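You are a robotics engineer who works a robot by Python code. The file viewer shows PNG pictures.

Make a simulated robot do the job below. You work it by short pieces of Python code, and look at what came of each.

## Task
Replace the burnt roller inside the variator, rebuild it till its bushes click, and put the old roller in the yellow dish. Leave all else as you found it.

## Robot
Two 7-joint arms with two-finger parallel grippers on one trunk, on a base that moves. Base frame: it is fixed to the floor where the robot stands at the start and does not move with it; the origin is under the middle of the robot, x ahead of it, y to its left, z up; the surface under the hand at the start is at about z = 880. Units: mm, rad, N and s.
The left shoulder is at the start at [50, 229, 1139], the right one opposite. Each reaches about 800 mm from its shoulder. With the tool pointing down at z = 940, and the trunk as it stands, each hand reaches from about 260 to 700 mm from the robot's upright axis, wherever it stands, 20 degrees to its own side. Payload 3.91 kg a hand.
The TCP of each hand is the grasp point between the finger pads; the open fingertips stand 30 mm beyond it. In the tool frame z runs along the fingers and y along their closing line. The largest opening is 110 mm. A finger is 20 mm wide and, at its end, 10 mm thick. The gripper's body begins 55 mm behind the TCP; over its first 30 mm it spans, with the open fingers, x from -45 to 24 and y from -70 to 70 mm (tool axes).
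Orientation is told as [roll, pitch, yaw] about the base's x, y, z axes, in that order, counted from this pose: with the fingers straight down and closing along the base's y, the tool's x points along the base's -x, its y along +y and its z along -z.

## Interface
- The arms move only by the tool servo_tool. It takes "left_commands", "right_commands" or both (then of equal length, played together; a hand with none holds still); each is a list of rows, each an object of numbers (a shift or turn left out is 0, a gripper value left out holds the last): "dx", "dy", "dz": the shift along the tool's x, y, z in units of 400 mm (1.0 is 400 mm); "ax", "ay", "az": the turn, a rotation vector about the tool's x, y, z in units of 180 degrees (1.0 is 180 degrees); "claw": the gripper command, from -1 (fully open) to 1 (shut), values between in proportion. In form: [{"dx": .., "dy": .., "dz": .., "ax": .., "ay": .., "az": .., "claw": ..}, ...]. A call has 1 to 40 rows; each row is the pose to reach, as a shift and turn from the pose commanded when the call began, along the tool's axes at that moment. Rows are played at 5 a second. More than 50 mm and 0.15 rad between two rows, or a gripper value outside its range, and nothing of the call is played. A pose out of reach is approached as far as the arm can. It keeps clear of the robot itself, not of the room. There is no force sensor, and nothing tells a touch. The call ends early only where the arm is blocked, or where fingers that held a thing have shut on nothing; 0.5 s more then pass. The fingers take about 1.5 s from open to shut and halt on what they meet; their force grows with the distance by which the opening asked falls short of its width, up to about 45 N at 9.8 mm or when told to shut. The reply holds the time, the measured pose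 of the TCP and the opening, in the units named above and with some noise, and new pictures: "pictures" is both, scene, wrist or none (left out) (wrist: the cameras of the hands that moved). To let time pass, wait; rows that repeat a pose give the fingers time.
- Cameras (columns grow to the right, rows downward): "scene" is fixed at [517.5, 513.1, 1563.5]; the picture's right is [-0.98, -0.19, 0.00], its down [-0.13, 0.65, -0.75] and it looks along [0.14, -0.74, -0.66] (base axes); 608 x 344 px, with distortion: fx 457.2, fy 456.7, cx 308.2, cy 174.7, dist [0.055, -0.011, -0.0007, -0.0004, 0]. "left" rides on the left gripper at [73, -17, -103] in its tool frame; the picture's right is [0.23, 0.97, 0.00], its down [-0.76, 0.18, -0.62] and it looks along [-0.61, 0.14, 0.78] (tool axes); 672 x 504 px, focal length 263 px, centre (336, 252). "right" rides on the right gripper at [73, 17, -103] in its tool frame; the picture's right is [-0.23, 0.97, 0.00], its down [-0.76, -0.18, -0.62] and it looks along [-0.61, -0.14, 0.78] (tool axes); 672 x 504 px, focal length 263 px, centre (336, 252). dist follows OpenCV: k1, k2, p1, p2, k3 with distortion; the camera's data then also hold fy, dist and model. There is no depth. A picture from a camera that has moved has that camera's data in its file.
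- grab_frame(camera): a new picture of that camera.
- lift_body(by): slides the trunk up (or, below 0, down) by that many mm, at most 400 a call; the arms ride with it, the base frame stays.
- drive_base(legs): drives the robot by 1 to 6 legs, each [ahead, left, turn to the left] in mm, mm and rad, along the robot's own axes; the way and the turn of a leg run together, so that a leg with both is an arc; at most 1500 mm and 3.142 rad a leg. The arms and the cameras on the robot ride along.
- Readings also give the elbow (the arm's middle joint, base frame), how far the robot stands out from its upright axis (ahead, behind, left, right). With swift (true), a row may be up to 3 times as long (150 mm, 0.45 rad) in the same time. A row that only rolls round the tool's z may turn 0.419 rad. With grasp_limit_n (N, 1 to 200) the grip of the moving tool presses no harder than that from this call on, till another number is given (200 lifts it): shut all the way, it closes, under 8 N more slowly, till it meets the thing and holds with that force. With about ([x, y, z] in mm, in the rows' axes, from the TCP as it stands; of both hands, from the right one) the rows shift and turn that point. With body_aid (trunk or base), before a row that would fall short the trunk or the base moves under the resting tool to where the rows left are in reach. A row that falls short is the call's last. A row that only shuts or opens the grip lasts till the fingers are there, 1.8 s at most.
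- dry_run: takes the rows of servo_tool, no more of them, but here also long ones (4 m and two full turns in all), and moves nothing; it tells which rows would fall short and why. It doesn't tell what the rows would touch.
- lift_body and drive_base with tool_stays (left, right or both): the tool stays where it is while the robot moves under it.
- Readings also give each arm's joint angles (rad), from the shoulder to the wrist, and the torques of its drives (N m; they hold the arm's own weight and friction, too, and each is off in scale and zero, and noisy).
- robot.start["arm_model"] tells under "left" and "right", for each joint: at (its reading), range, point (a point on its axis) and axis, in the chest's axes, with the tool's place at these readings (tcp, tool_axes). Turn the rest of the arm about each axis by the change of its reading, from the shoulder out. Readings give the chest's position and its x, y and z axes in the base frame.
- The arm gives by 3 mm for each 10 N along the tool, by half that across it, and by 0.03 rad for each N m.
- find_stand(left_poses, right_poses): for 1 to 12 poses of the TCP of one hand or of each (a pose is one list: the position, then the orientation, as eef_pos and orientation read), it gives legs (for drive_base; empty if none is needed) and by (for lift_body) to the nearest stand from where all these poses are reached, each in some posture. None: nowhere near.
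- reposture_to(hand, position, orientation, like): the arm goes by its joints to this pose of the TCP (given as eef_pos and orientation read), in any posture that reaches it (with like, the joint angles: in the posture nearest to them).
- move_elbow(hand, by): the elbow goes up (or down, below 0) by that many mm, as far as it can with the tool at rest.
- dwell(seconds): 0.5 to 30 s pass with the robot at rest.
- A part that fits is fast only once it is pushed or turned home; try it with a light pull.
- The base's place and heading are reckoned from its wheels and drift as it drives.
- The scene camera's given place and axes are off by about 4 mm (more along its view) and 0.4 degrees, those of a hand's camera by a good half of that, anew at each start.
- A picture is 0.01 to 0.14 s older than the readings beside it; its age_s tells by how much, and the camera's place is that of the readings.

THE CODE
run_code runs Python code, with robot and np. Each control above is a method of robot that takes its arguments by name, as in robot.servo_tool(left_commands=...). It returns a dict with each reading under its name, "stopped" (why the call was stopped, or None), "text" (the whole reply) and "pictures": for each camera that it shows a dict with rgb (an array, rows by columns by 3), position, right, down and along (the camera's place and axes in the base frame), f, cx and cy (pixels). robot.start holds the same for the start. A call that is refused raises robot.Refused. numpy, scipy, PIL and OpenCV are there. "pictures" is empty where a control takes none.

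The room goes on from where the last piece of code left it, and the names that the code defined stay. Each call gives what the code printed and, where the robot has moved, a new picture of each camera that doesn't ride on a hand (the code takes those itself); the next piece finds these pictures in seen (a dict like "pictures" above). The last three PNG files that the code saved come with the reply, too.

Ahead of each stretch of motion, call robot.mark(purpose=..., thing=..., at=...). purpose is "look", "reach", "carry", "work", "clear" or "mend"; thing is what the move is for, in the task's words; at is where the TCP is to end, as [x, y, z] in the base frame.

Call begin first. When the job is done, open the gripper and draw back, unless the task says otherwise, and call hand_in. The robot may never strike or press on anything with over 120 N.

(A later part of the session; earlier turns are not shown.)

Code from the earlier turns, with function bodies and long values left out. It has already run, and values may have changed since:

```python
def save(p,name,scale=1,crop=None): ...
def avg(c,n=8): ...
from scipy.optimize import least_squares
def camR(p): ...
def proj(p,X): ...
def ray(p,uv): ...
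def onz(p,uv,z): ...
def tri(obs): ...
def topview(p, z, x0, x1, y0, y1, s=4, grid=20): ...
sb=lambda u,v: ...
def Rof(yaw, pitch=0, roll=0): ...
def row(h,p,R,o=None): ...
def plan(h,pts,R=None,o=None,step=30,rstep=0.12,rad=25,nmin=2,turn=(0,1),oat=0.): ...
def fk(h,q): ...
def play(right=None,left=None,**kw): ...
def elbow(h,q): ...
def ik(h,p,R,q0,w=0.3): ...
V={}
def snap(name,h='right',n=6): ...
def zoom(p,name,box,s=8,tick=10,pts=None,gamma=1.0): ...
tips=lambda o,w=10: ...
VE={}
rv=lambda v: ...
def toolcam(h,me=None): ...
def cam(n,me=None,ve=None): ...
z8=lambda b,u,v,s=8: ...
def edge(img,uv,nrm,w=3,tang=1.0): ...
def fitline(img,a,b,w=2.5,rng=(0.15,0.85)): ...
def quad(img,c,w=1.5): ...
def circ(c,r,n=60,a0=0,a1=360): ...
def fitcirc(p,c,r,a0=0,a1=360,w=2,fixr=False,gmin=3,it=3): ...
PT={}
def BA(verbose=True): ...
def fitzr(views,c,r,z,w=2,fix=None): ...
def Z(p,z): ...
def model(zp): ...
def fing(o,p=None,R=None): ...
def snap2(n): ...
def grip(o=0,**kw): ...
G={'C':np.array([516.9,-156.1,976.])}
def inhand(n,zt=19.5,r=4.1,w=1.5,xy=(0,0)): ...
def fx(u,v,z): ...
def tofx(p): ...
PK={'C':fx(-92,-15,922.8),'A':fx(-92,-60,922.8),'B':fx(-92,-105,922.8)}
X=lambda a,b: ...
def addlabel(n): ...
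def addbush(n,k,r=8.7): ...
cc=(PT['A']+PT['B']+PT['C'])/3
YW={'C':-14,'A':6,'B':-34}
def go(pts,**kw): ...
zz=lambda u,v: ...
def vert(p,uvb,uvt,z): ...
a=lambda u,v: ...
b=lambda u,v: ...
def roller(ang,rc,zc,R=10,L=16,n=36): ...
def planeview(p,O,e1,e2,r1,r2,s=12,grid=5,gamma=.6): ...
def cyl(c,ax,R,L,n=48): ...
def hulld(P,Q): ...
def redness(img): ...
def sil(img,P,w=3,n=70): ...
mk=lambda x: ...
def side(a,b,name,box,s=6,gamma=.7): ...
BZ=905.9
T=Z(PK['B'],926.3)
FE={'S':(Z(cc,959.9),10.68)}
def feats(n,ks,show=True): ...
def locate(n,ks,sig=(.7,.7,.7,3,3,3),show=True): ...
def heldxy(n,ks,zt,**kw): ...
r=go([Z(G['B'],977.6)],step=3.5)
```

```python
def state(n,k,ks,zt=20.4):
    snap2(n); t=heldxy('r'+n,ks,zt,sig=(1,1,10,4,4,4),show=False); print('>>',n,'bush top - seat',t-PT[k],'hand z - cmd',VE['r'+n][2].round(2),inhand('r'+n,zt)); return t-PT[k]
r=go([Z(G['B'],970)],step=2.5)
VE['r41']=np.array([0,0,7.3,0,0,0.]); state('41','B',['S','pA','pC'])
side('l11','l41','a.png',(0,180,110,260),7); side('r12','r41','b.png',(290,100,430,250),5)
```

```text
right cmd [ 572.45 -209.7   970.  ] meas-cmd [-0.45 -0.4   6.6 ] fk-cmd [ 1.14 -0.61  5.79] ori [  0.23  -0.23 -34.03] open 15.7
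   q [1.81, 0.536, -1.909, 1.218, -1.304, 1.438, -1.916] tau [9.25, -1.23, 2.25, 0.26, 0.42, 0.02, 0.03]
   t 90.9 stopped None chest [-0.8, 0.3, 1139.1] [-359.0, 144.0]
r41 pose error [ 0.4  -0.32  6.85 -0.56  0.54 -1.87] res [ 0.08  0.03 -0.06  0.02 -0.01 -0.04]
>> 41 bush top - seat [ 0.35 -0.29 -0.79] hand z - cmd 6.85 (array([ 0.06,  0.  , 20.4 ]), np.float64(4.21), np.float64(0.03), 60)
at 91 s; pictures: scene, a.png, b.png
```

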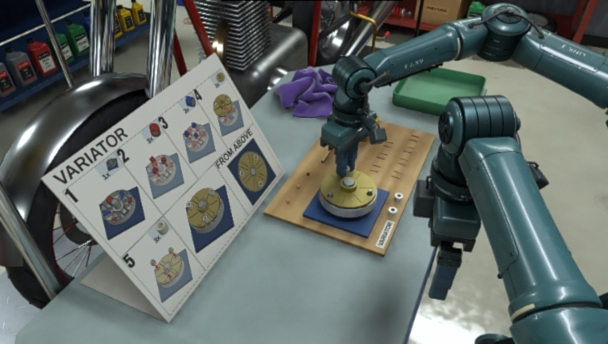

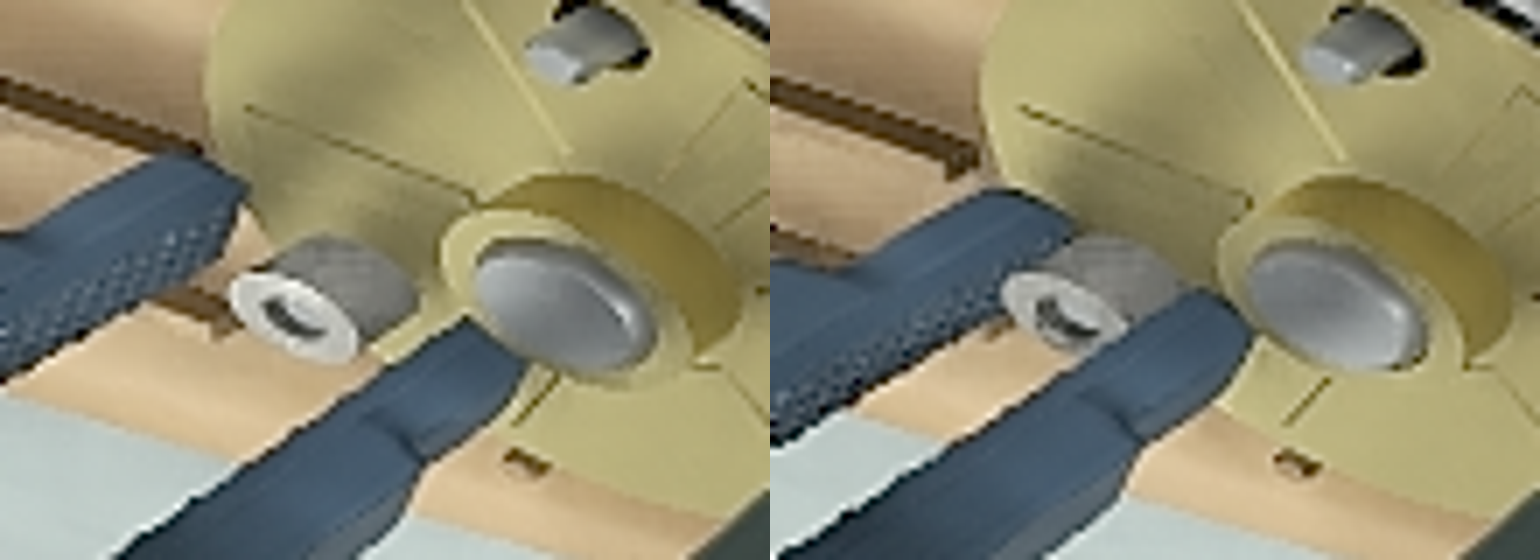

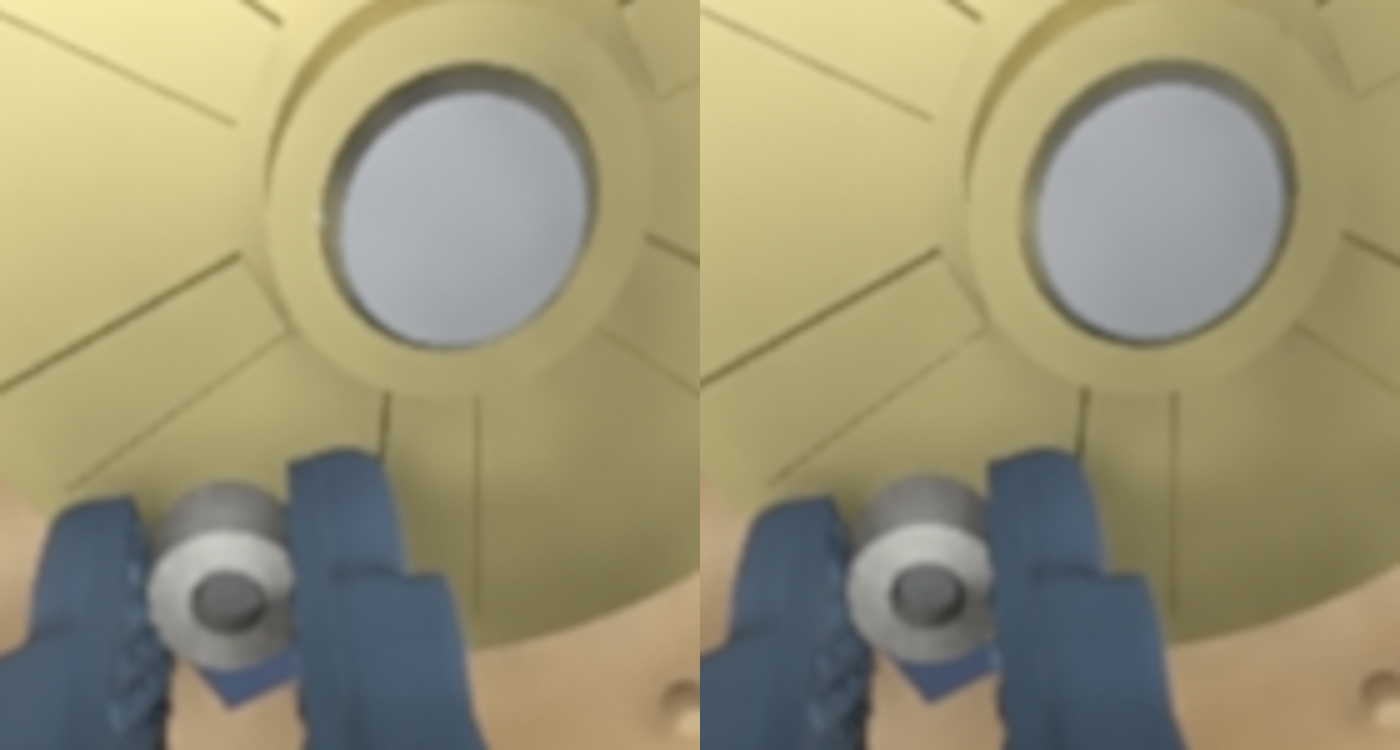

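```python
r=go([Z(G['B'],979.3)],step=3)
VE['r42']=np.array([0,0,-1,0,0,0.]); state('42','B',['S','pA','pC'])
side('l11','l42','a.png',(0,180,110,260),7); side('r12','r42','b.png',(290,100,430,250),5)
```

```text
right cmd [ 572.45 -209.7   979.3 ] meas-cmd [-0.15 -0.4  -2.7 ] fk-cmd [ 0.33 -0.51 -1.95] ori [  0.11   0.   -33.98] open 15.7
   q [1.812, 0.534, -1.908, 1.215, -1.3, 1.447, -1.918] tau [17.75, -0.47, 6.45, -1.35, 0.07, 0.36, 0.01]
   t 91.9 stopped None chest [0.5, 0.3, 1138.9] [-359.0, 144.0]
r42 pose error [ 0.46 -0.35 -2.45 -1.19  1.25 -1.29] res [ 0.15  0.07 -0.11 -0.   -0.03 -0.05]
>> 42 bush top - seat [ 0.41 -0.34 -0.79] hand z - cmd -2.45 (array([ 0.04,  0.01, 20.4 ]), np.float64(4.19), np.float64(0.03), 60)
at 92 s; pictures: scene, a.png, b.png
```

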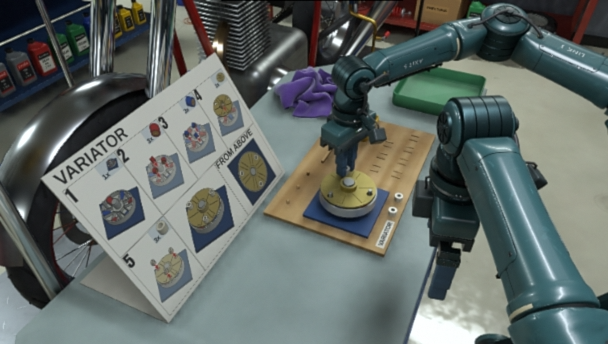

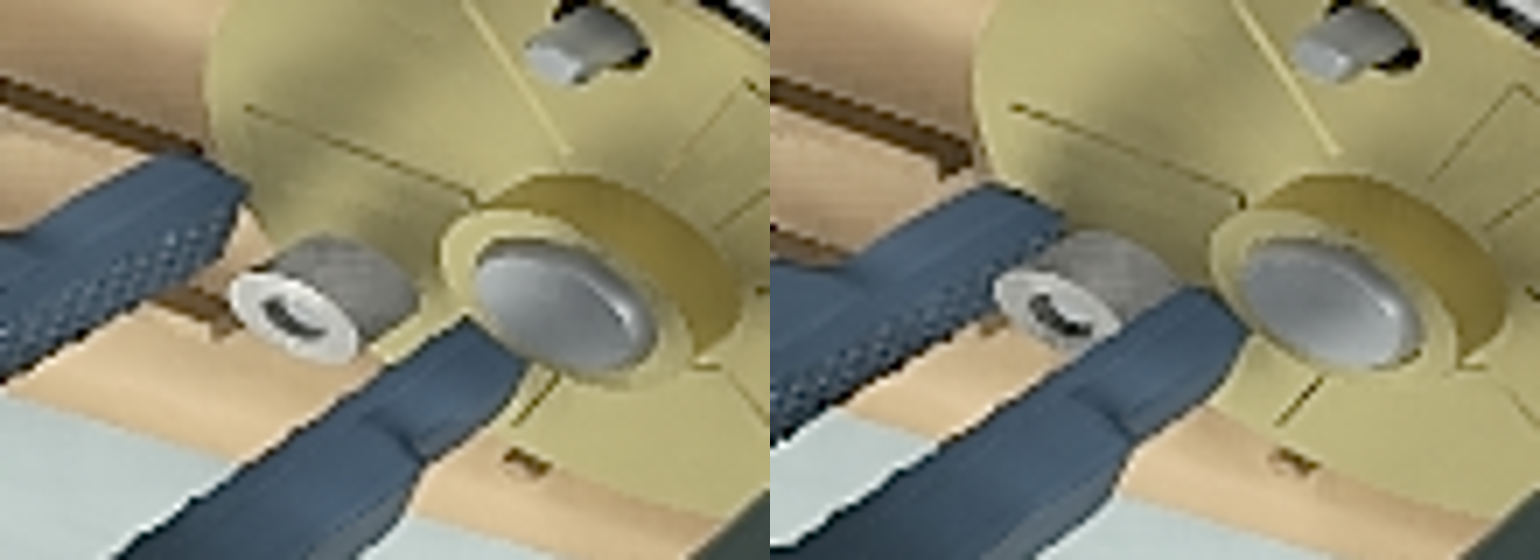

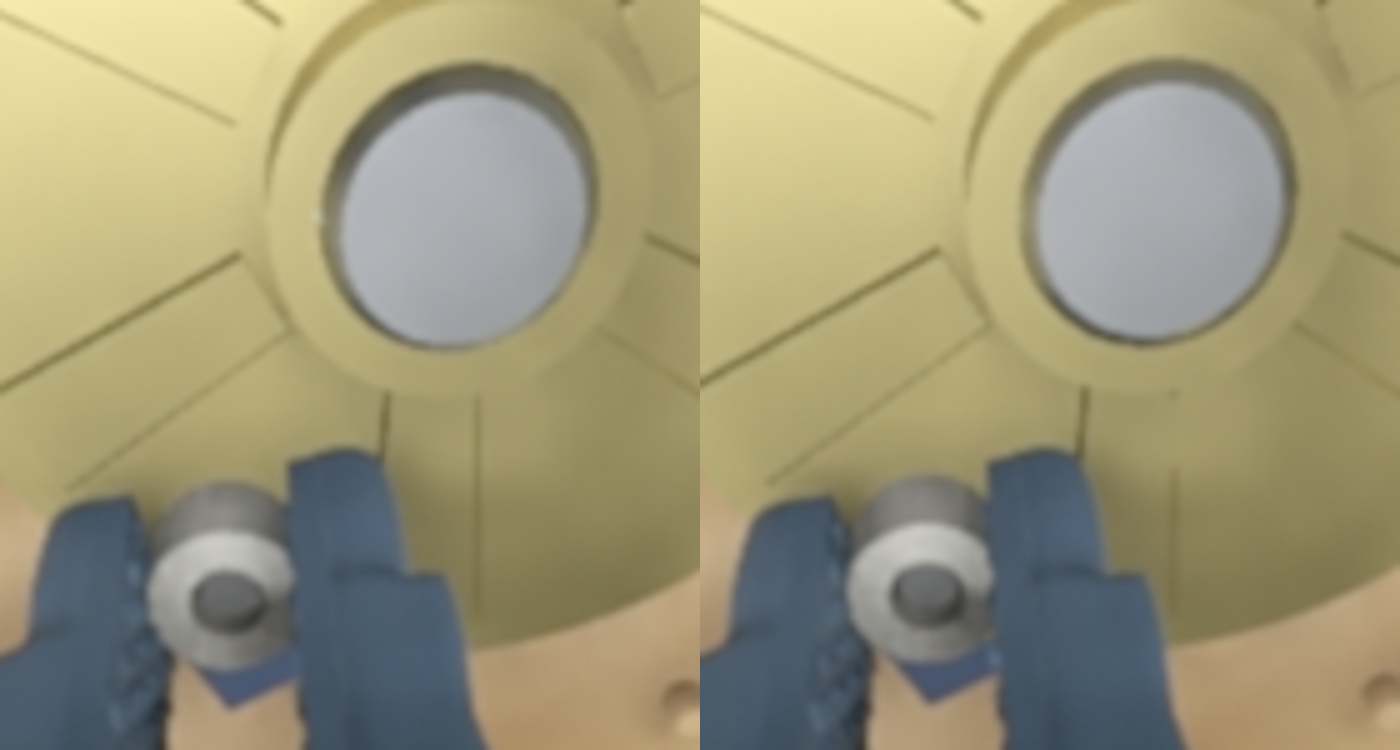

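```python
robot.mark(purpose='clear',thing='right-hand bush',at=Z(G['B'],977.5).tolist())
r=play(right=[(Z(G['B'],977.5),Rof(YW['B']),30)])
T=Z(PK['A'],926.6)+[-0.2,-0.5,0]
robot.mark(purpose='reach',thing='middle bush',at=T.tolist())
r=go([Z(G['B'],1012),Z(T,1010),T],R=Rof(-14),step=25,rad=20,turn=(0.15,0.7))
snap2('43'); ih=inhand('r43',20.2); print(inhand('r43',20.2,8.7,2),ih)
assert np.linalg.norm(ih[0][:2])<1.2
r=grip(0); snap('r44'); print(inhand('r44',20.2))
assert 14<r['right_opening']<18
robot.mark(purpose='carry',thing='middle bush',at=G['A'].tolist())
r=go([Z(T,1012),Z(G['A'],1012),Z(G['A'],991.5)],R=Rof(YW['A']),step=25,rad=20,turn=(0.25,0.9))
state('45','A',['S','bB','pC'],20.2)
for n,zt in [('r7',19.4),('r8',19.4),('r9',19.4)]:
    print(n,'bush top - seat',heldxy(n,['S','bB','pC'],zt,show=False)-PT['A'])
save(V['r45'],'b.png',2); side('l1','l43','a.png',(20,150,170,260),5)
```

```text
right cmd [ 572.45 -209.7   977.5 ] meas-cmd [-0.45  0.3   1.2 ] fk-cmd [ 0.46 -0.62  1.63] ori [  0.11   0.   -33.98] open 30.9
   q [1.831, 0.529, -1.937, 1.215, -1.278, 1.435, -1.923] tau [15.99, -1.35, 5.61, -1.8, 0.0, 0.0, -0.06]
   t 92.6 stopped None chest [0.3, 0.2, 1138.4] [-359.0, 144.0]
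right cmd [ 456.47 -203.64  926.6 ] meas-cmd [-0.47  0.14  0.3 ] fk-cmd [-0.08 -0.58  0.26] ori [ -0.11   0.   -14.32] open 30.9
   q [1.826, 0.78, -1.974, 1.813, -1.447, 1.318, -1.909] tau [12.6, -1.54, 5.94, -1.17, 0.05, -0.08, -0.04]
   t 95.4 stopped None chest [0.2, -0.9, 1138.6] [-359.0, 144.0]
(array([ 0.22,  0.3 , 20.2 ]), np.float64(8.66), np.float64(0.11), 52) (array([-0.09,  0.18, 20.2 ]), np.float64(4.0), np.float64(0.04), 60)
right cmd [ 456.47 -203.64  926.6 ] meas-cmd [-0.37  0.14  0.3 ] fk-cmd [-0.08 -0.58  0.26] ori [ -0.17  -0.11 -13.81] open 15.5
   q [1.826, 0.78, -1.974, 1.813, -1.447, 1.318, -1.918] tau [12.81, -1.31, 5.89, -0.84, -0.02, -0.05, -0.05]
   t 96.4 stopped None chest [0.2, -0.9, 1138.6] [-359.0, 144.0]
(array([ 0.  , -0.01, 20.2 ]), np.float64(3.98), np.float64(0.03), 58)
right cmd [ 591.13 -134.12  991.5 ] meas-cmd [0.27 0.62 0.3 ] fk-cmd [-0.44  0.53  0.27] ori [0.11 0.11 6.13] open 15.5
   q [1.785, 0.312, -1.85, 1.025, -1.283, 1.501, -2.573] tau [16.89, -0.21, 5.16, -1.8, -0.03, -0.08, -0.01]
   t 99.7 stopped None chest [-0.4, -0.7, 1138.0] [-359.0, 144.0]
r45 pose error [-0.14  0.3   0.26  0.24  0.22 -1.36] res [ 0.04  0.04 -0.03 -0.05 -0.   -0.  ]
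>> 45 bush top - seat [-0.1   0.29 14.31] hand z - cmd 0.26 (array([-0.05, -0.02, 20.2 ]), np.float64(4.09), np.float64(0.02), 60)
r7 pose error [ 0.22  0.34  0.37 -1.21  0.15 -0.12] res [ 0.23 -0.04 -0.14  0.02 -0.06  0.03]
r7 bush top - seat [ 0.2  -0.01  0.02]
r8 pose error [ 0.16  0.03  0.27 -0.64  0.54  0.05] res [ 0.24  0.04 -0.12 -0.06 -0.1   0.02]
r8 bush top - seat [ 0.14  0.   -0.08]
r9 pose error [-0.52  0.43  0.19  0.64  1.1  -0.84] res [ 0.13  0.2  -0.03 -0.13 -0.07 -0.09]
r9 bush top - seat [-0.42  0.37 27.54]
at 100 s; pictures: scene, b.png, a.png
```

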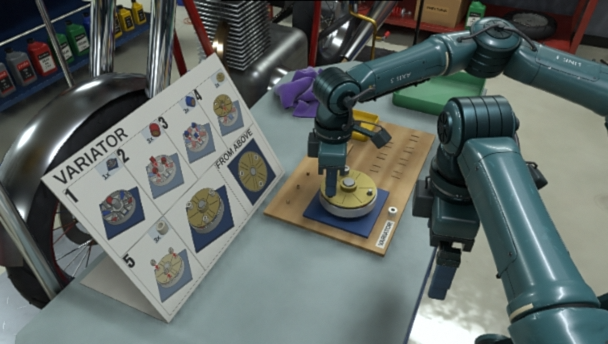

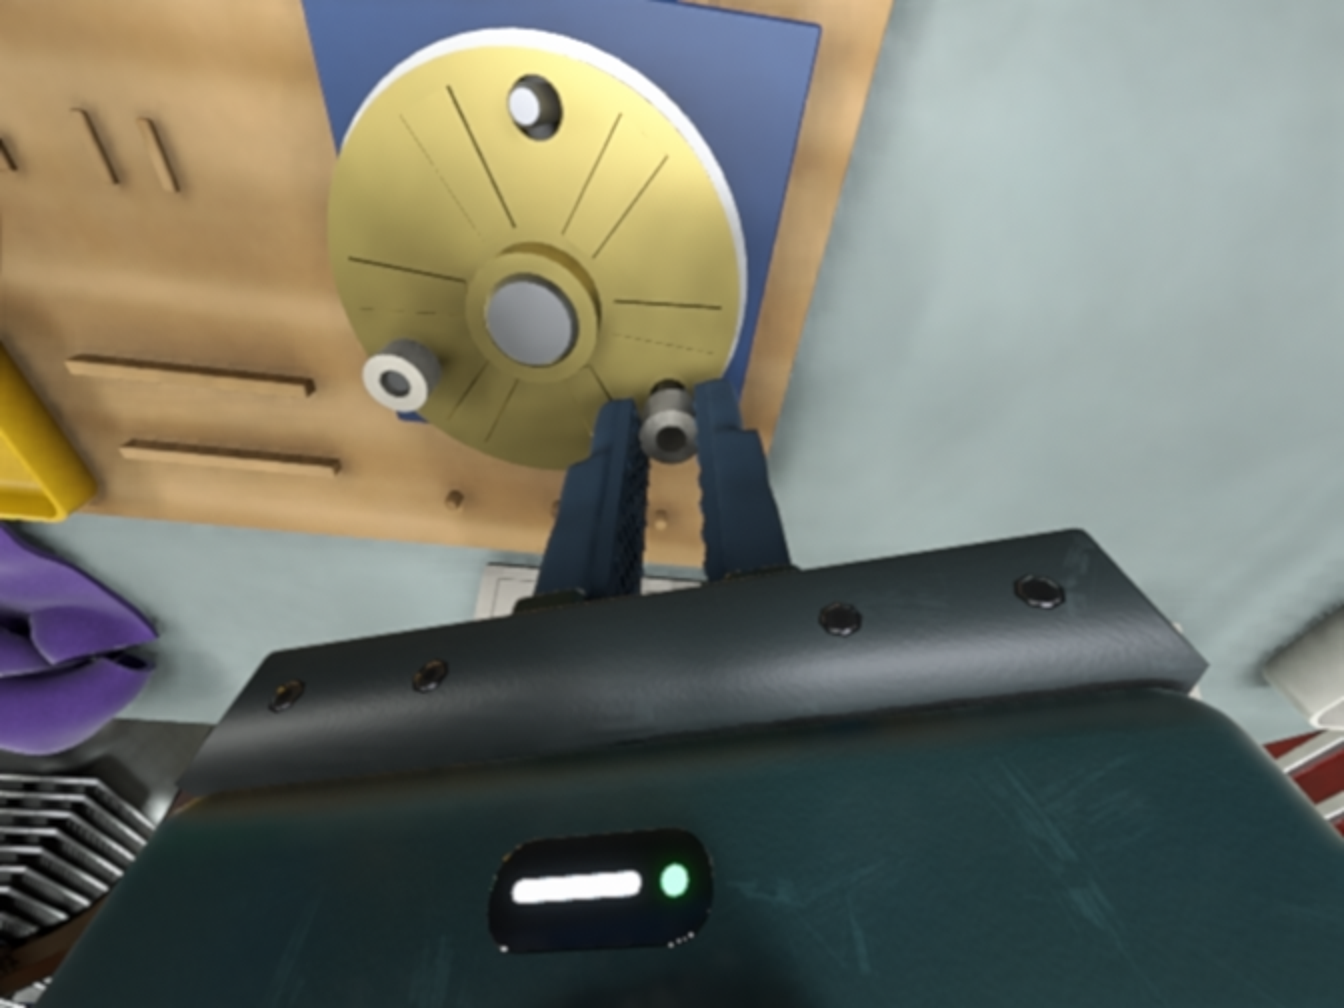

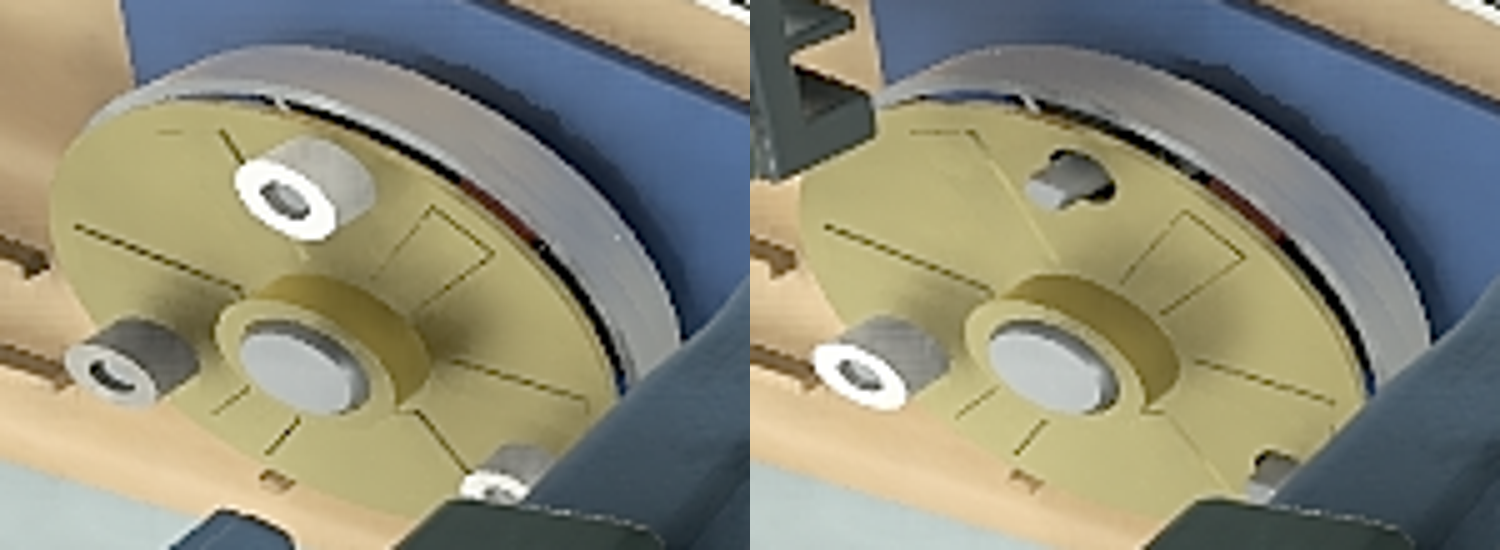

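```python
TA=G['A']+[0.4,-0.25,0]
robot.mark(purpose='work',thing='middle bush',at=Z(TA,977).tolist())
r=go([Z(TA,990),Z(TA,977.5)],step=3.5,rad=0.5)
d=state('46','A',['S','bB','pC'],20.2)
assert d[2]<2.5
r=go([Z(TA,969.7)],step=2.5)
VE['r47']=np.array([0,0,7.,0,0,0.]); state('47','A',['S','bB','pC'],20.2)
r=go([Z(TA,979.0)],step=3)
VE['r48']=np.array([0,0,-1.,0,0,0.]); state('48','A',['S','bB','pC'],20.2)
side('r8','r48','b.png',(220,110,400,260),4)
```

```text
right cmd [ 591.53 -134.37  977.5 ] meas-cmd [0.57 0.57 0.4 ] fk-cmd [ 0.75 -0.29  2.11] ori [0.11 0.11 6.02] open 15.5
   q [1.765, 0.314, -1.855, 1.026, -1.295, 1.478, -2.571] tau [16.12, 0.32, 4.52, -1.18, 0.0, -0.1, -0.02]
   t 101.2 stopped None chest [-0.5, -0.7, 1138.0] [-359.0, 144.0]
r46 pose error [ 0.12 -0.01  0.91  0.31  0.14 -1.59] res [ 0.03  0.06 -0.03 -0.06  0.    0.  ]
>> 46 bush top - seat [ 0.43 -0.19  0.96] hand z - cmd 0.91 (array([ 0.08,  0.07, 20.2 ]), np.float64(4.15), np.float64(0.02), 60)
right cmd [ 591.53 -134.37  969.7 ] meas-cmd [-1.03 -0.13  7.  ] fk-cmd [0.55 0.42 7.41] ori [ 0.   -0.23  5.96] open 15.5
   q [1.761, 0.314, -1.855, 1.03, -1.3, 1.473, -2.569] tau [9.88, -0.82, 2.56, -0.69, 0.08, -0.57, 0.06]
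   t 102.1 stopped None chest [-0.9, -0.1, 1137.8] [-359.0, 144.0]
r47 pose error [-0.29  0.18  7.65 -0.15 -0.5  -2.63] res [-0.06 -0.   -0.02  0.    0.07 -0.  ]
>> 47 bush top - seat [ 0.02 -0.05 -0.1 ] hand z - cmd 7.65 (array([ 0.1 ,  0.03, 20.2 ]), np.float64(4.16), np.float64(0.02), 60)
right cmd [ 591.53 -134.37  979.  ] meas-cmd [-0.83 -0.03 -2.3 ] fk-cmd [-0.47  0.2  -0.63] ori [-0.06  0.06  5.9 ] open 15.5
   q [1.763, 0.314, -1.854, 1.031, -1.299, 1.48, -2.567] tau [19.24, 0.67, 5.81, -1.55, 0.08, 0.21, 0.0]
   t 103.1 stopped None chest [0.2, 0.8, 1137.6] [-359.0, 144.0]
r48 pose error [-0.23  0.18 -1.43  0.19  0.24 -1.89] res [ 0.05  0.05 -0.05 -0.06 -0.    0.  ]
>> 48 bush top - seat [ 0.1  -0.04  0.12] hand z - cmd -1.43 (array([ 0.06,  0.03, 20.2 ]), np.float64(4.17), np.float64(0.03), 60)
at 103 s; pictures: scene, b.png
```

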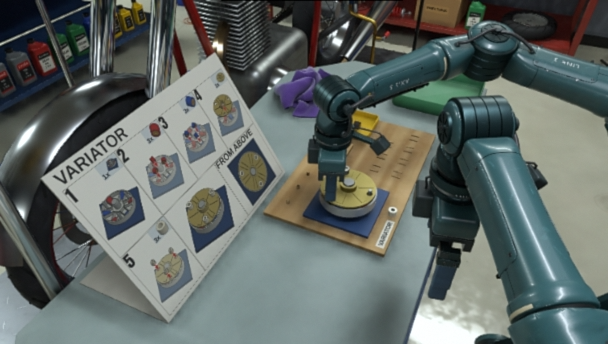

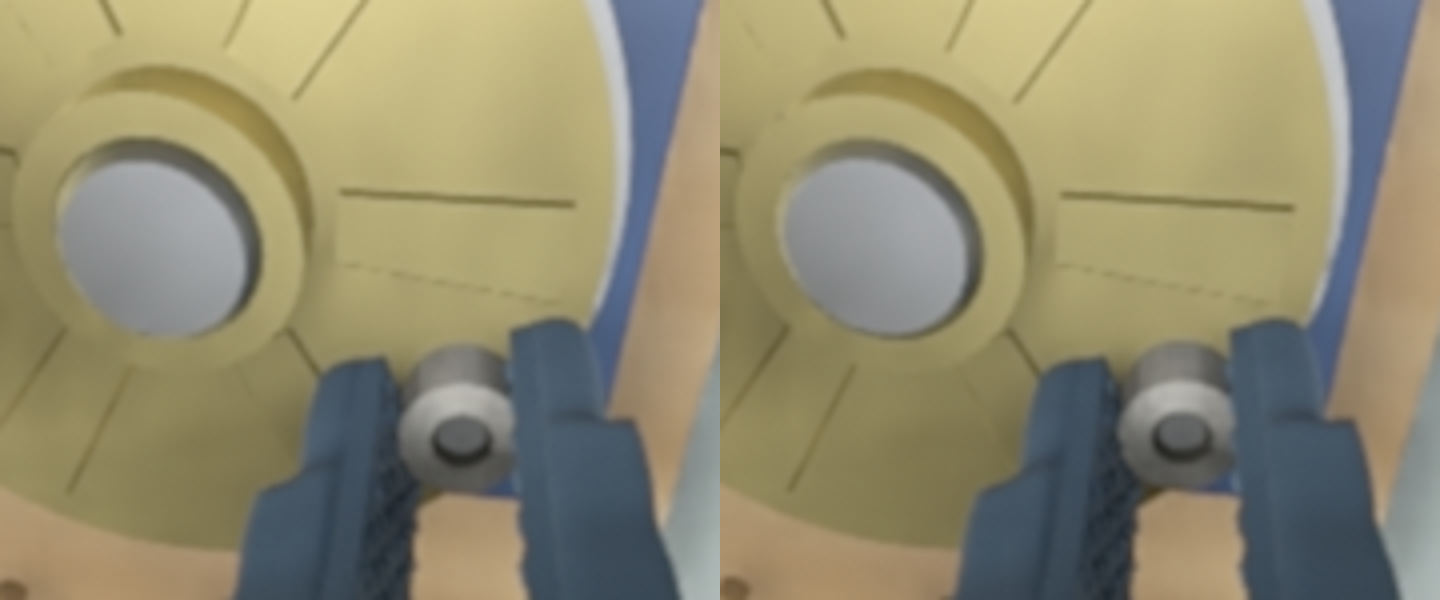

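```python
robot.mark(purpose='clear',thing='middle bush',at=Z(TA,977.5).tolist())
r=play(right=[(Z(TA,977.5),Rof(YW['A']),30)])
T=Z(PK['C'],926.6)+[-0.6,-0.3,0]
robot.mark(purpose='reach',thing='last bush',at=T.tolist())
r=go([Z(TA,1012),Z(T,1010),T],R=Rof(-14),step=25,rad=20,turn=(0.15,0.7))
snap2('49'); ih=inhand('r49',20.2); print(inhand('r49',20.2,8.7,2),ih)
assert np.linalg.norm(ih[0][:2])<1.2
r=grip(0); snap('r50'); print(inhand('r50',20.2))
assert 14<r['right_opening']<18
TC=Z(PT['C'],991.5)
robot.mark(purpose='carry',thing='last bush',at=Z(TC,977).tolist())
r=go([Z(T,1008),Z(TC,1008),TC],step=22,rad=20)
state('51','C',['S','bA'],20.2)
for n,zt in [('r5',18.5)]:
    print(n,'bush top - seat',heldxy(n,['S','bA'],zt)-PT['C'])
MM=np.vstack([circ(*FE[k],40) for k in ['S','bA','bB','pC']]+[[PT[k] for k in ['La','Lb','Lc','Ld']]])
zoom(V['r51'],'b.png',(270,30,450,300),4,pts=proj(cam('r51'),MM)); zoom(V['l51'],'c.png',(0,150,170,270),7,gamma=.6,pts=proj(cam('l51'),np.vstack([circ(Z(PT['C'],z),8.6,30) for z in (958,971.3)])))
```

```text
right cmd [ 591.53 -134.37  977.5 ] meas-cmd [-0.63 -0.33 -0.3 ] fk-cmd [ 0.19 -0.44  1.12] ori [-0.06  0.06  5.9 ] open 30.3
   q [1.763, 0.314, -1.854, 1.028, -1.299, 1.48, -2.569] tau [16.84, -0.52, 5.12, -1.7, 0.01, -0.03, -0.07]
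   t 103.9 stopped None chest [-0.1, 0.8, 1137.8] [-359.0, 144.0]
right cmd [ 466.78 -159.74  926.6 ] meas-cmd [-0.58  1.64  0.7 ] fk-cmd [-0.02  1.23  0.08] ori [  0.     0.29 -14.21] open 30.3
   q [1.82, 0.635, -1.972, 1.74, -1.407, 1.297, -1.855] tau [13.3, -1.12, 6.01, -0.74, -0.05, -0.14, 0.01]
   t 107.0 stopped None chest [-0.9, 0.9, 1139.6] [-359.0, 144.0]
(array([ 0.45, -0.43, 20.2 ]), np.float64(8.52), np.float64(0.11), 57) (array([ 0.15, -0.43, 20.2 ]), np.float64(4.0), np.float64(0.03), 60)
right cmd [ 466.78 -159.74  926.6 ] meas-cmd [-0.58  1.64  0.6 ] fk-cmd [-0.07  1.14 -0.33] ori [ -0.11   0.29 -14.21] open 16.0
   q [1.819, 0.635, -1.972, 1.74, -1.408, 1.297, -1.854] tau [13.76, -0.86, 5.79, -0.97, 0.04, -0.01, -0.04]
   t 107.9 stopped None chest [-0.9, 0.9, 1139.6] [-359.0, 144.0]
(array([-0.19,  0.07, 20.2 ]), np.float64(4.02), np.float64(0.04), 60)
right cmd [ 516.34 -155.91  991.5 ] meas-cmd [-0.14  0.01 -1.  ] fk-cmd [-0.05  0.18 -0.58] ori [ -0.06   0.06 -14.09] open 16.0
   q [1.88, 0.55, -1.897, 1.501, -1.297, 1.433, -2.007] tau [14.35, -1.09, 6.13, -1.87, 0.03, -0.11, -0.07]
   t 110.2 stopped None chest [-0.9, 0.9, 1140.0] [-359.0, 144.0]
r51 pose error [ 1.79  0.18 -1.83  0.04 -1.02 -2.28] res [ 0.25 -0.04 -0.23  0.09]
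>> 51 bush top - seat [ 1.98  0.16 12.23] hand z - cmd -1.83 (array([-0.17,  0.01, 20.2 ]), np.float64(4.02), np.float64(0.04), 60)
    r5 S [-1.13 -1.76] 9.82 0.18
    r5 bA [ 0.03 -0.02] 8.77 0.04
r5 pose error [ 2.18  0.69 -1.43 -1.19  1.06 -2.14] res [ 1.04  0.12 -0.94 -0.09]
r5 bush top - seat [ 1.88  0.75 26.83]
at 110 s; pictures: scene, b.png, c.png
```

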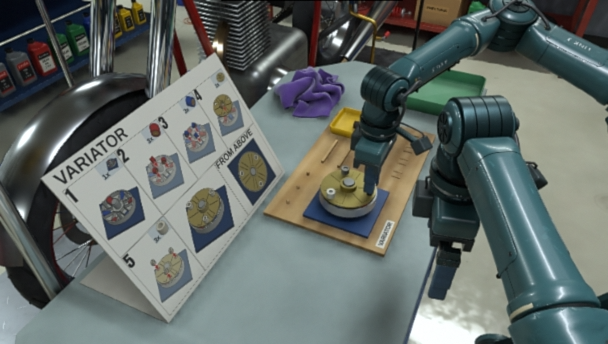

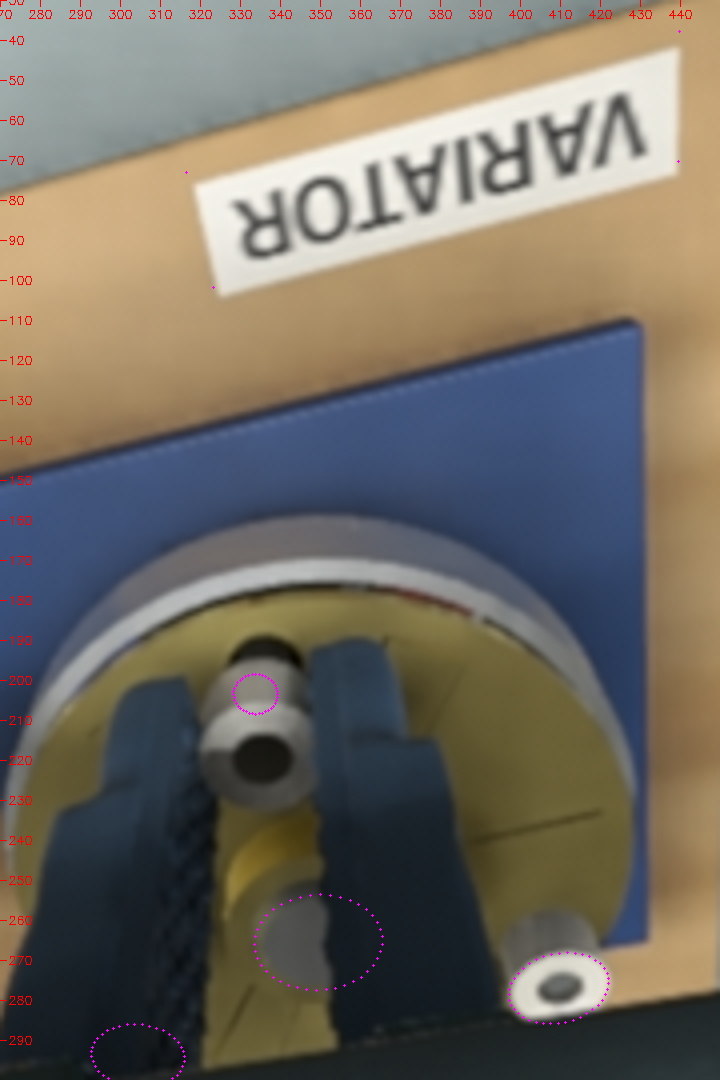

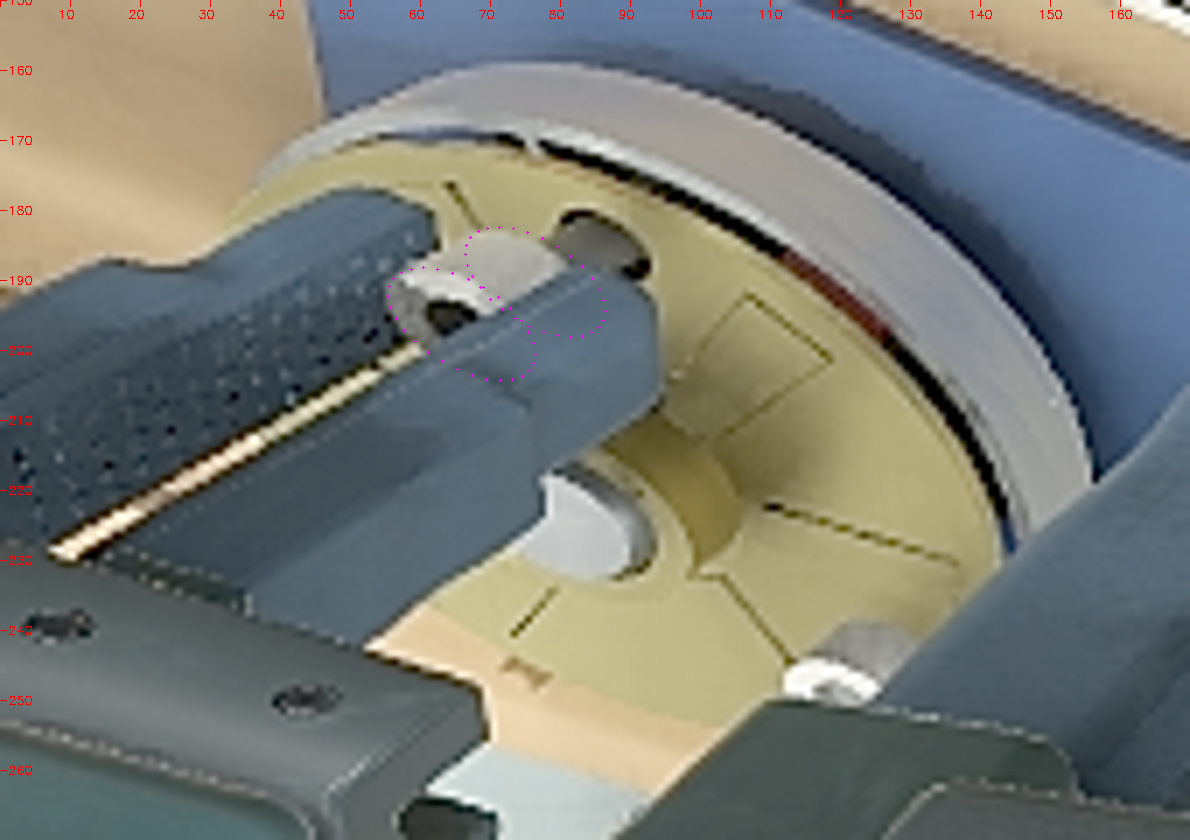

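```python
LK=['La','Lb','Lc','Ld']
def locC(n,useA,z0=0,zt=20.2):
    VE[n]=np.array([0,0,z0,0,0,0.])
    for it in range(2):
        p=cam(n); uv=quad(V[n]['rgb'],proj(p,[PT[k] for k in LK]),2.5); Xs=[PT[k] for k in LK]
        if useA: uv.append(proj(p,fitcirc(p,PT['A'],8.7)[0])); Xs.append(PT['A'])
        # outer edge of the housing's rim, near side
        cz=Z(cc,RZ[0]); U=proj(p,circ(cz,RZ[1],24,110,215)); Tn=proj(p,circ(cz,RZ[1],24,110.1,215.1))-U; N=np.stack([-Tn[:,1],Tn[:,0]],1)/np.linalg.norm(Tn,axis=1)[:,None]
        e=np.array([edge(p['rgb'],u,nn,2,1)[0] for u,nn in zip(U,N)],float); ok=np.isfinite(e); E=(U+np.nan_to_num(e)[:,None]*N)
        f=lambda v:np.r_[(proj(cam(n,None,v),np.array(Xs))-np.array(uv)).ravel()/0.25,((proj(cam(n,None,v),circ(cz,RZ[1],24,110,215))-E)*N).sum(1)[ok]/0.6,v/np.array([1,1,10,3,3,3])]
        s=least_squares(f,VE[n],loss='soft_l1'); VE[n]=s.x
    p=cam(n); ih=inhand(n,zt); top=p['tp']+p['tR']@ih[0]; print('>>',n,'pose error',s.x,'rms',np.sqrt(np.mean(s.fun[:-6]**2)).round(2),'bush top - seat',top-PT['C'],ih); return top-PT['C']
RZ=fitzr([('r1',110,215),('r2',110,215),('r3',110,215)],cc,58.3,936)[0]; print(RZ)
locC('r4',False,zt=18.4); locC('r5',True,zt=18.4); d=locC('r51',True)
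```

```text
[937.96  58.4 ]
>> r4 pose error [ 0.04  0.1   0.4  -0.79  0.12  0.55] rms 0.56 bush top - seat [-0.4   0.28  0.76] (array([ 1.05,  0.14, 18.4 ]), np.float64(4.05), np.float64(0.03), 60)
>> r5 pose error [ 0.41 -0.01  0.04  0.06  0.54  0.07] rms 0.23 bush top - seat [ 0.06  0.1  28.4 ] (array([ 0.94,  0.07, 18.4 ]), np.float64(4.0), np.float64(0.02), 60)
>> r51 pose error [-0.09  0.12  0.15  0.72 -0.02 -1.65] rms 0.31 bush top - seat [ 0.07  0.1  14.21] (array([-0.17,  0.01, 20.2 ]), np.float64(4.02), np.float64(0.04), 60)
at 110 s; pictures: none, as the robot has not moved
```

```python
robot.mark(purpose='work',thing='last bush',at=Z(TC,977).tolist())
r=go([Z(TC,977.5)],step=3.5)
snap2('52'); d=locC('r52',False,0.5)
assert d[2]<2.5 and r['right_eef_pos'][2]<981
r=go([Z(TC,969.7)],step=2.5)
snap2('53'); locC('r53',False,7.5)
r=go([Z(TC,979.4)],step=3)
snap2('54'); locC('r54',False,-1.5)
side('l4','l54','a.png',(20,150,130,240),7); side('r4','r54','b.png',(280,150,400,260),6)
```

```text
right cmd [ 516.34 -155.91  977.5 ] meas-cmd [-0.54  0.51  0.9 ] fk-cmd [ 0.05  0.37 -0.6 ] ori [ -0.06  -0.06 -14.09] open 16.0
   q [1.855, 0.55, -1.904, 1.504, -1.314, 1.41, -2.002] tau [13.75, -0.72, 5.25, -1.53, -0.02, -0.08, -0.08]
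   t 111.6 stopped None chest [-1.0, 0.9, 1140.1] [-359.0, 144.0]
>> r52 pose error [ 0.14  0.35  0.93  0.4  -0.75 -1.67] rms 0.56 bush top - seat [0.25 0.35 0.99] (array([-0.09,  0.01, 20.2 ]), np.float64(4.0), np.float64(0.04), 60)
right cmd [ 516.34 -155.91  969.7 ] meas-cmd [0.56 0.51 6.7 ] fk-cmd [ 0.79 -0.58  5.84] ori [  0.06  -0.17 -14.04] open 16.0
   q [1.852, 0.552, -1.904, 1.504, -1.319, 1.407, -2.002] tau [8.13, -1.27, 2.86, -0.36, -0.03, -0.74, 0.04]
   t 112.4 stopped None chest [-0.7, -1.0, 1140.7] [-359.0, 144.0]
>> r53 pose error [ 0.03  0.18  7.58  0.8  -0.98 -2.43] rms 0.58 bush top - seat [ 0.04  0.26 -0.16] (array([ 0.03,  0.06, 20.2 ]), np.float64(4.07), np.float64(0.06), 60)
right cmd [ 516.34 -155.91  979.4 ] meas-cmd [ 0.76  0.51 -3.  ] fk-cmd [ 0.04 -0.01 -2.15] ori [  0.11   0.   -14.09] open 16.0
   q [1.854, 0.553, -1.901, 1.506, -1.316, 1.41, -2.002] tau [17.11, 0.32, 7.06, -1.6, 0.09, 0.26, -0.06]
   t 113.6 stopped None chest [-1.2, -0.0, 1139.9] [-359.0, 144.0]
>> r54 pose error [-0.02  0.19 -1.82  0.58  0.09 -2.09] rms 0.54 bush top - seat [-0.03  0.27  0.15] (array([ 0.02,  0.06, 20.2 ]), np.float64(4.07), np.float64(0.06), 60)
at 114 s; pictures: scene, a.png, b.png
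```

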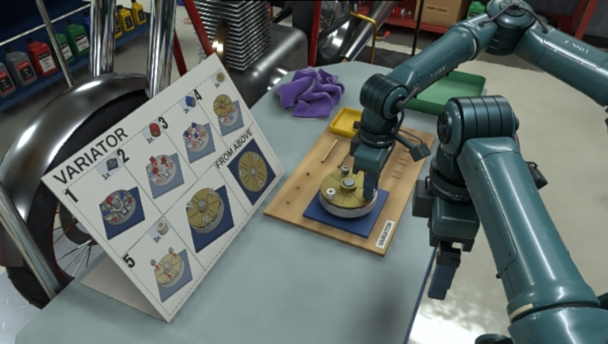

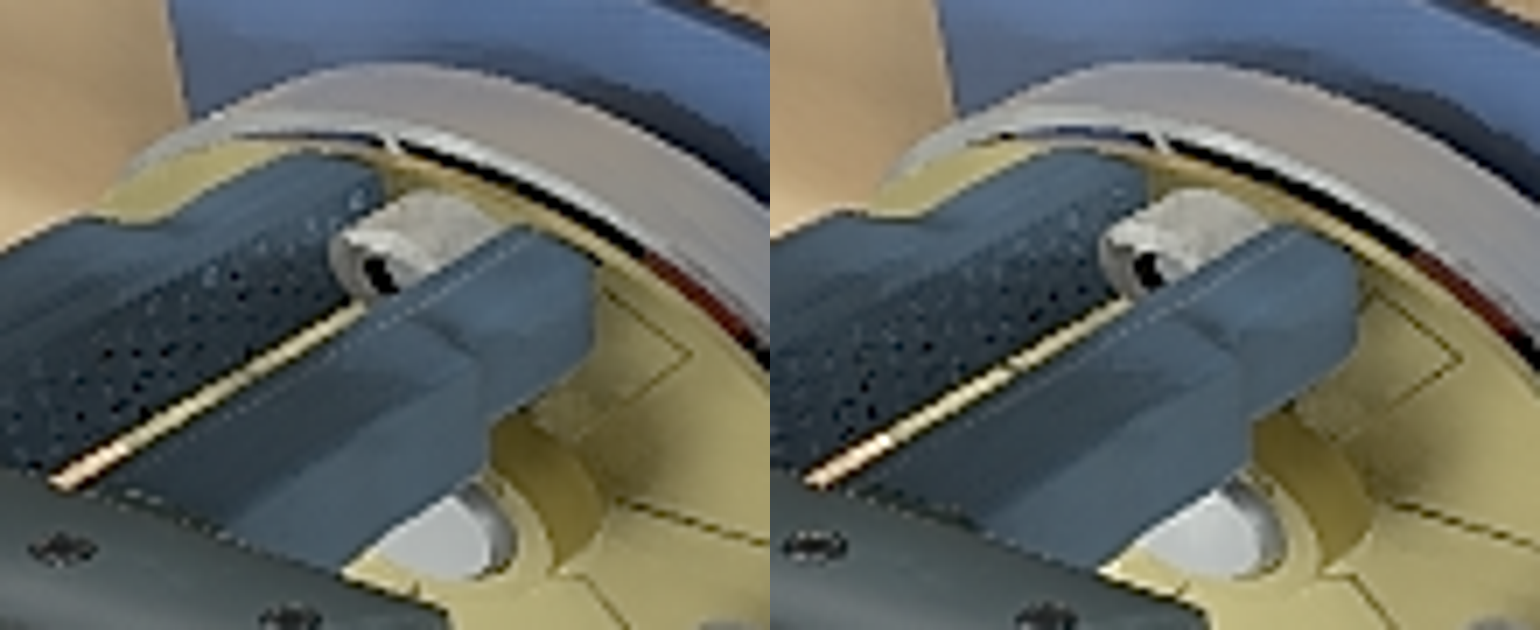

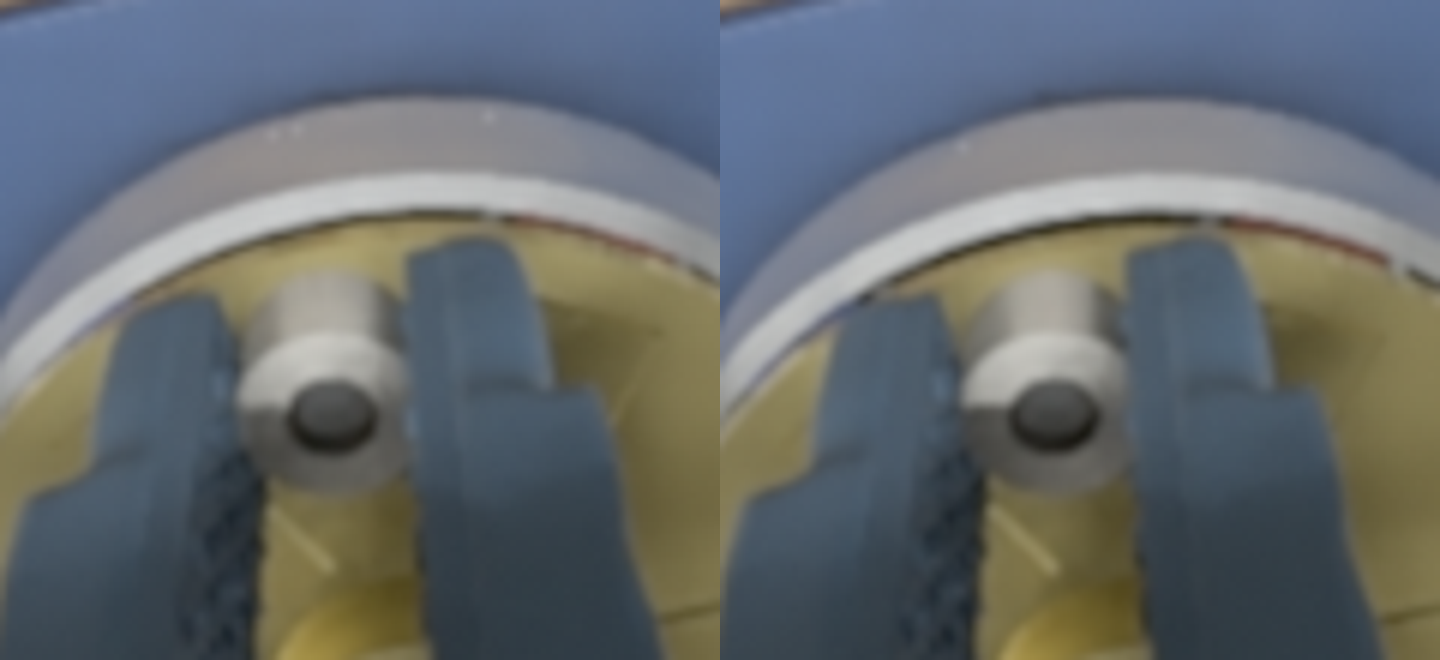

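```python
END=np.array([490.,-170,1085])
robot.mark(purpose='clear',thing='variator',at=END.tolist())
r=play(right=[(Z(TC,977.5),Rof(-14),32)])
r=go([Z(TC,1025),END],o=110,oat=0.25,step=22,rad=20)
snap2('55'); SF=avg('scene',10); SF['h']='scene'; V['sf']=SF
addlabel('r55')
for k in 'ABC':
    print(k,[ (n,np.round(fitcirc(cam(n),PT[k],8.7)[0][:2]-PT[k][:2],2).tolist()) for n in (['r1','r55','s0','sf']+(['l1','l55'] if k!='A' else []))])
save(V['r55'],'a.png',2); side('l1','l55','b.png',(20,150,170,260),5); side('s0','sf','c.png',(240,50,440,270),4,gamma=1)
```

```text
right cmd [ 516.34 -155.91  977.5 ] meas-cmd [ 0.66 -0.49  0.4 ] fk-cmd [ 0.28 -0.24 -0.11] ori [  0.11   0.   -14.09] open 32.0
   q [1.854, 0.552, -1.901, 1.504, -1.316, 1.412, -2.004] tau [14.34, -1.1, 5.79, -1.84, 0.02, -0.07, -0.03]
   t 114.3 stopped None chest [-1.4, -0.0, 1140.1] [-359.0, 144.0]
right cmd [ 490. -170. 1085.] meas-cmd [-0.8 -0.8 -0.7] fk-cmd [ 0.09 -0.16  0.21] ori [  0.23  -0.11 -14.09] open 109.9
   q [2.047, 0.614, -1.826, 1.548, -1.187, 1.609, -2.004] tau [13.99, -1.56, 5.84, -1.69, 0.05, 0.02, 0.02]
   t 116.4 stopped None chest [0.4, 0.3, 1137.8] [-359.0, 144.0]
r55 [-0.91 -0.25 -0.9  -0.17 -0.78  0.02 -0.81 -0.15]
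A [('r1', [-0.04, 0.08]), ('r55', [-0.62, -0.1]), ('s0', [0.01, 0.08]), ('sf', [0.03, -0.01])]
B [('r1', [-0.04, -0.04]), ('r55', [-0.3, -0.0]), ('s0', [0.19, -0.28]), ('sf', [0.39, -0.53]), ('l1', [-0.14, 0.06]), ('l55', [0.03, -0.11])]
C [('r1', [0.04, 0.06]), ('r55', [-0.31, -0.19]), ('s0', [-0.31, 0.29]), ('sf', [0.07, 2.75]), ('l1', [0.11, 0.0]), ('l55', [0.01, -0.16])]
at 116 s; pictures: scene, a.png, b.png, c.png
```

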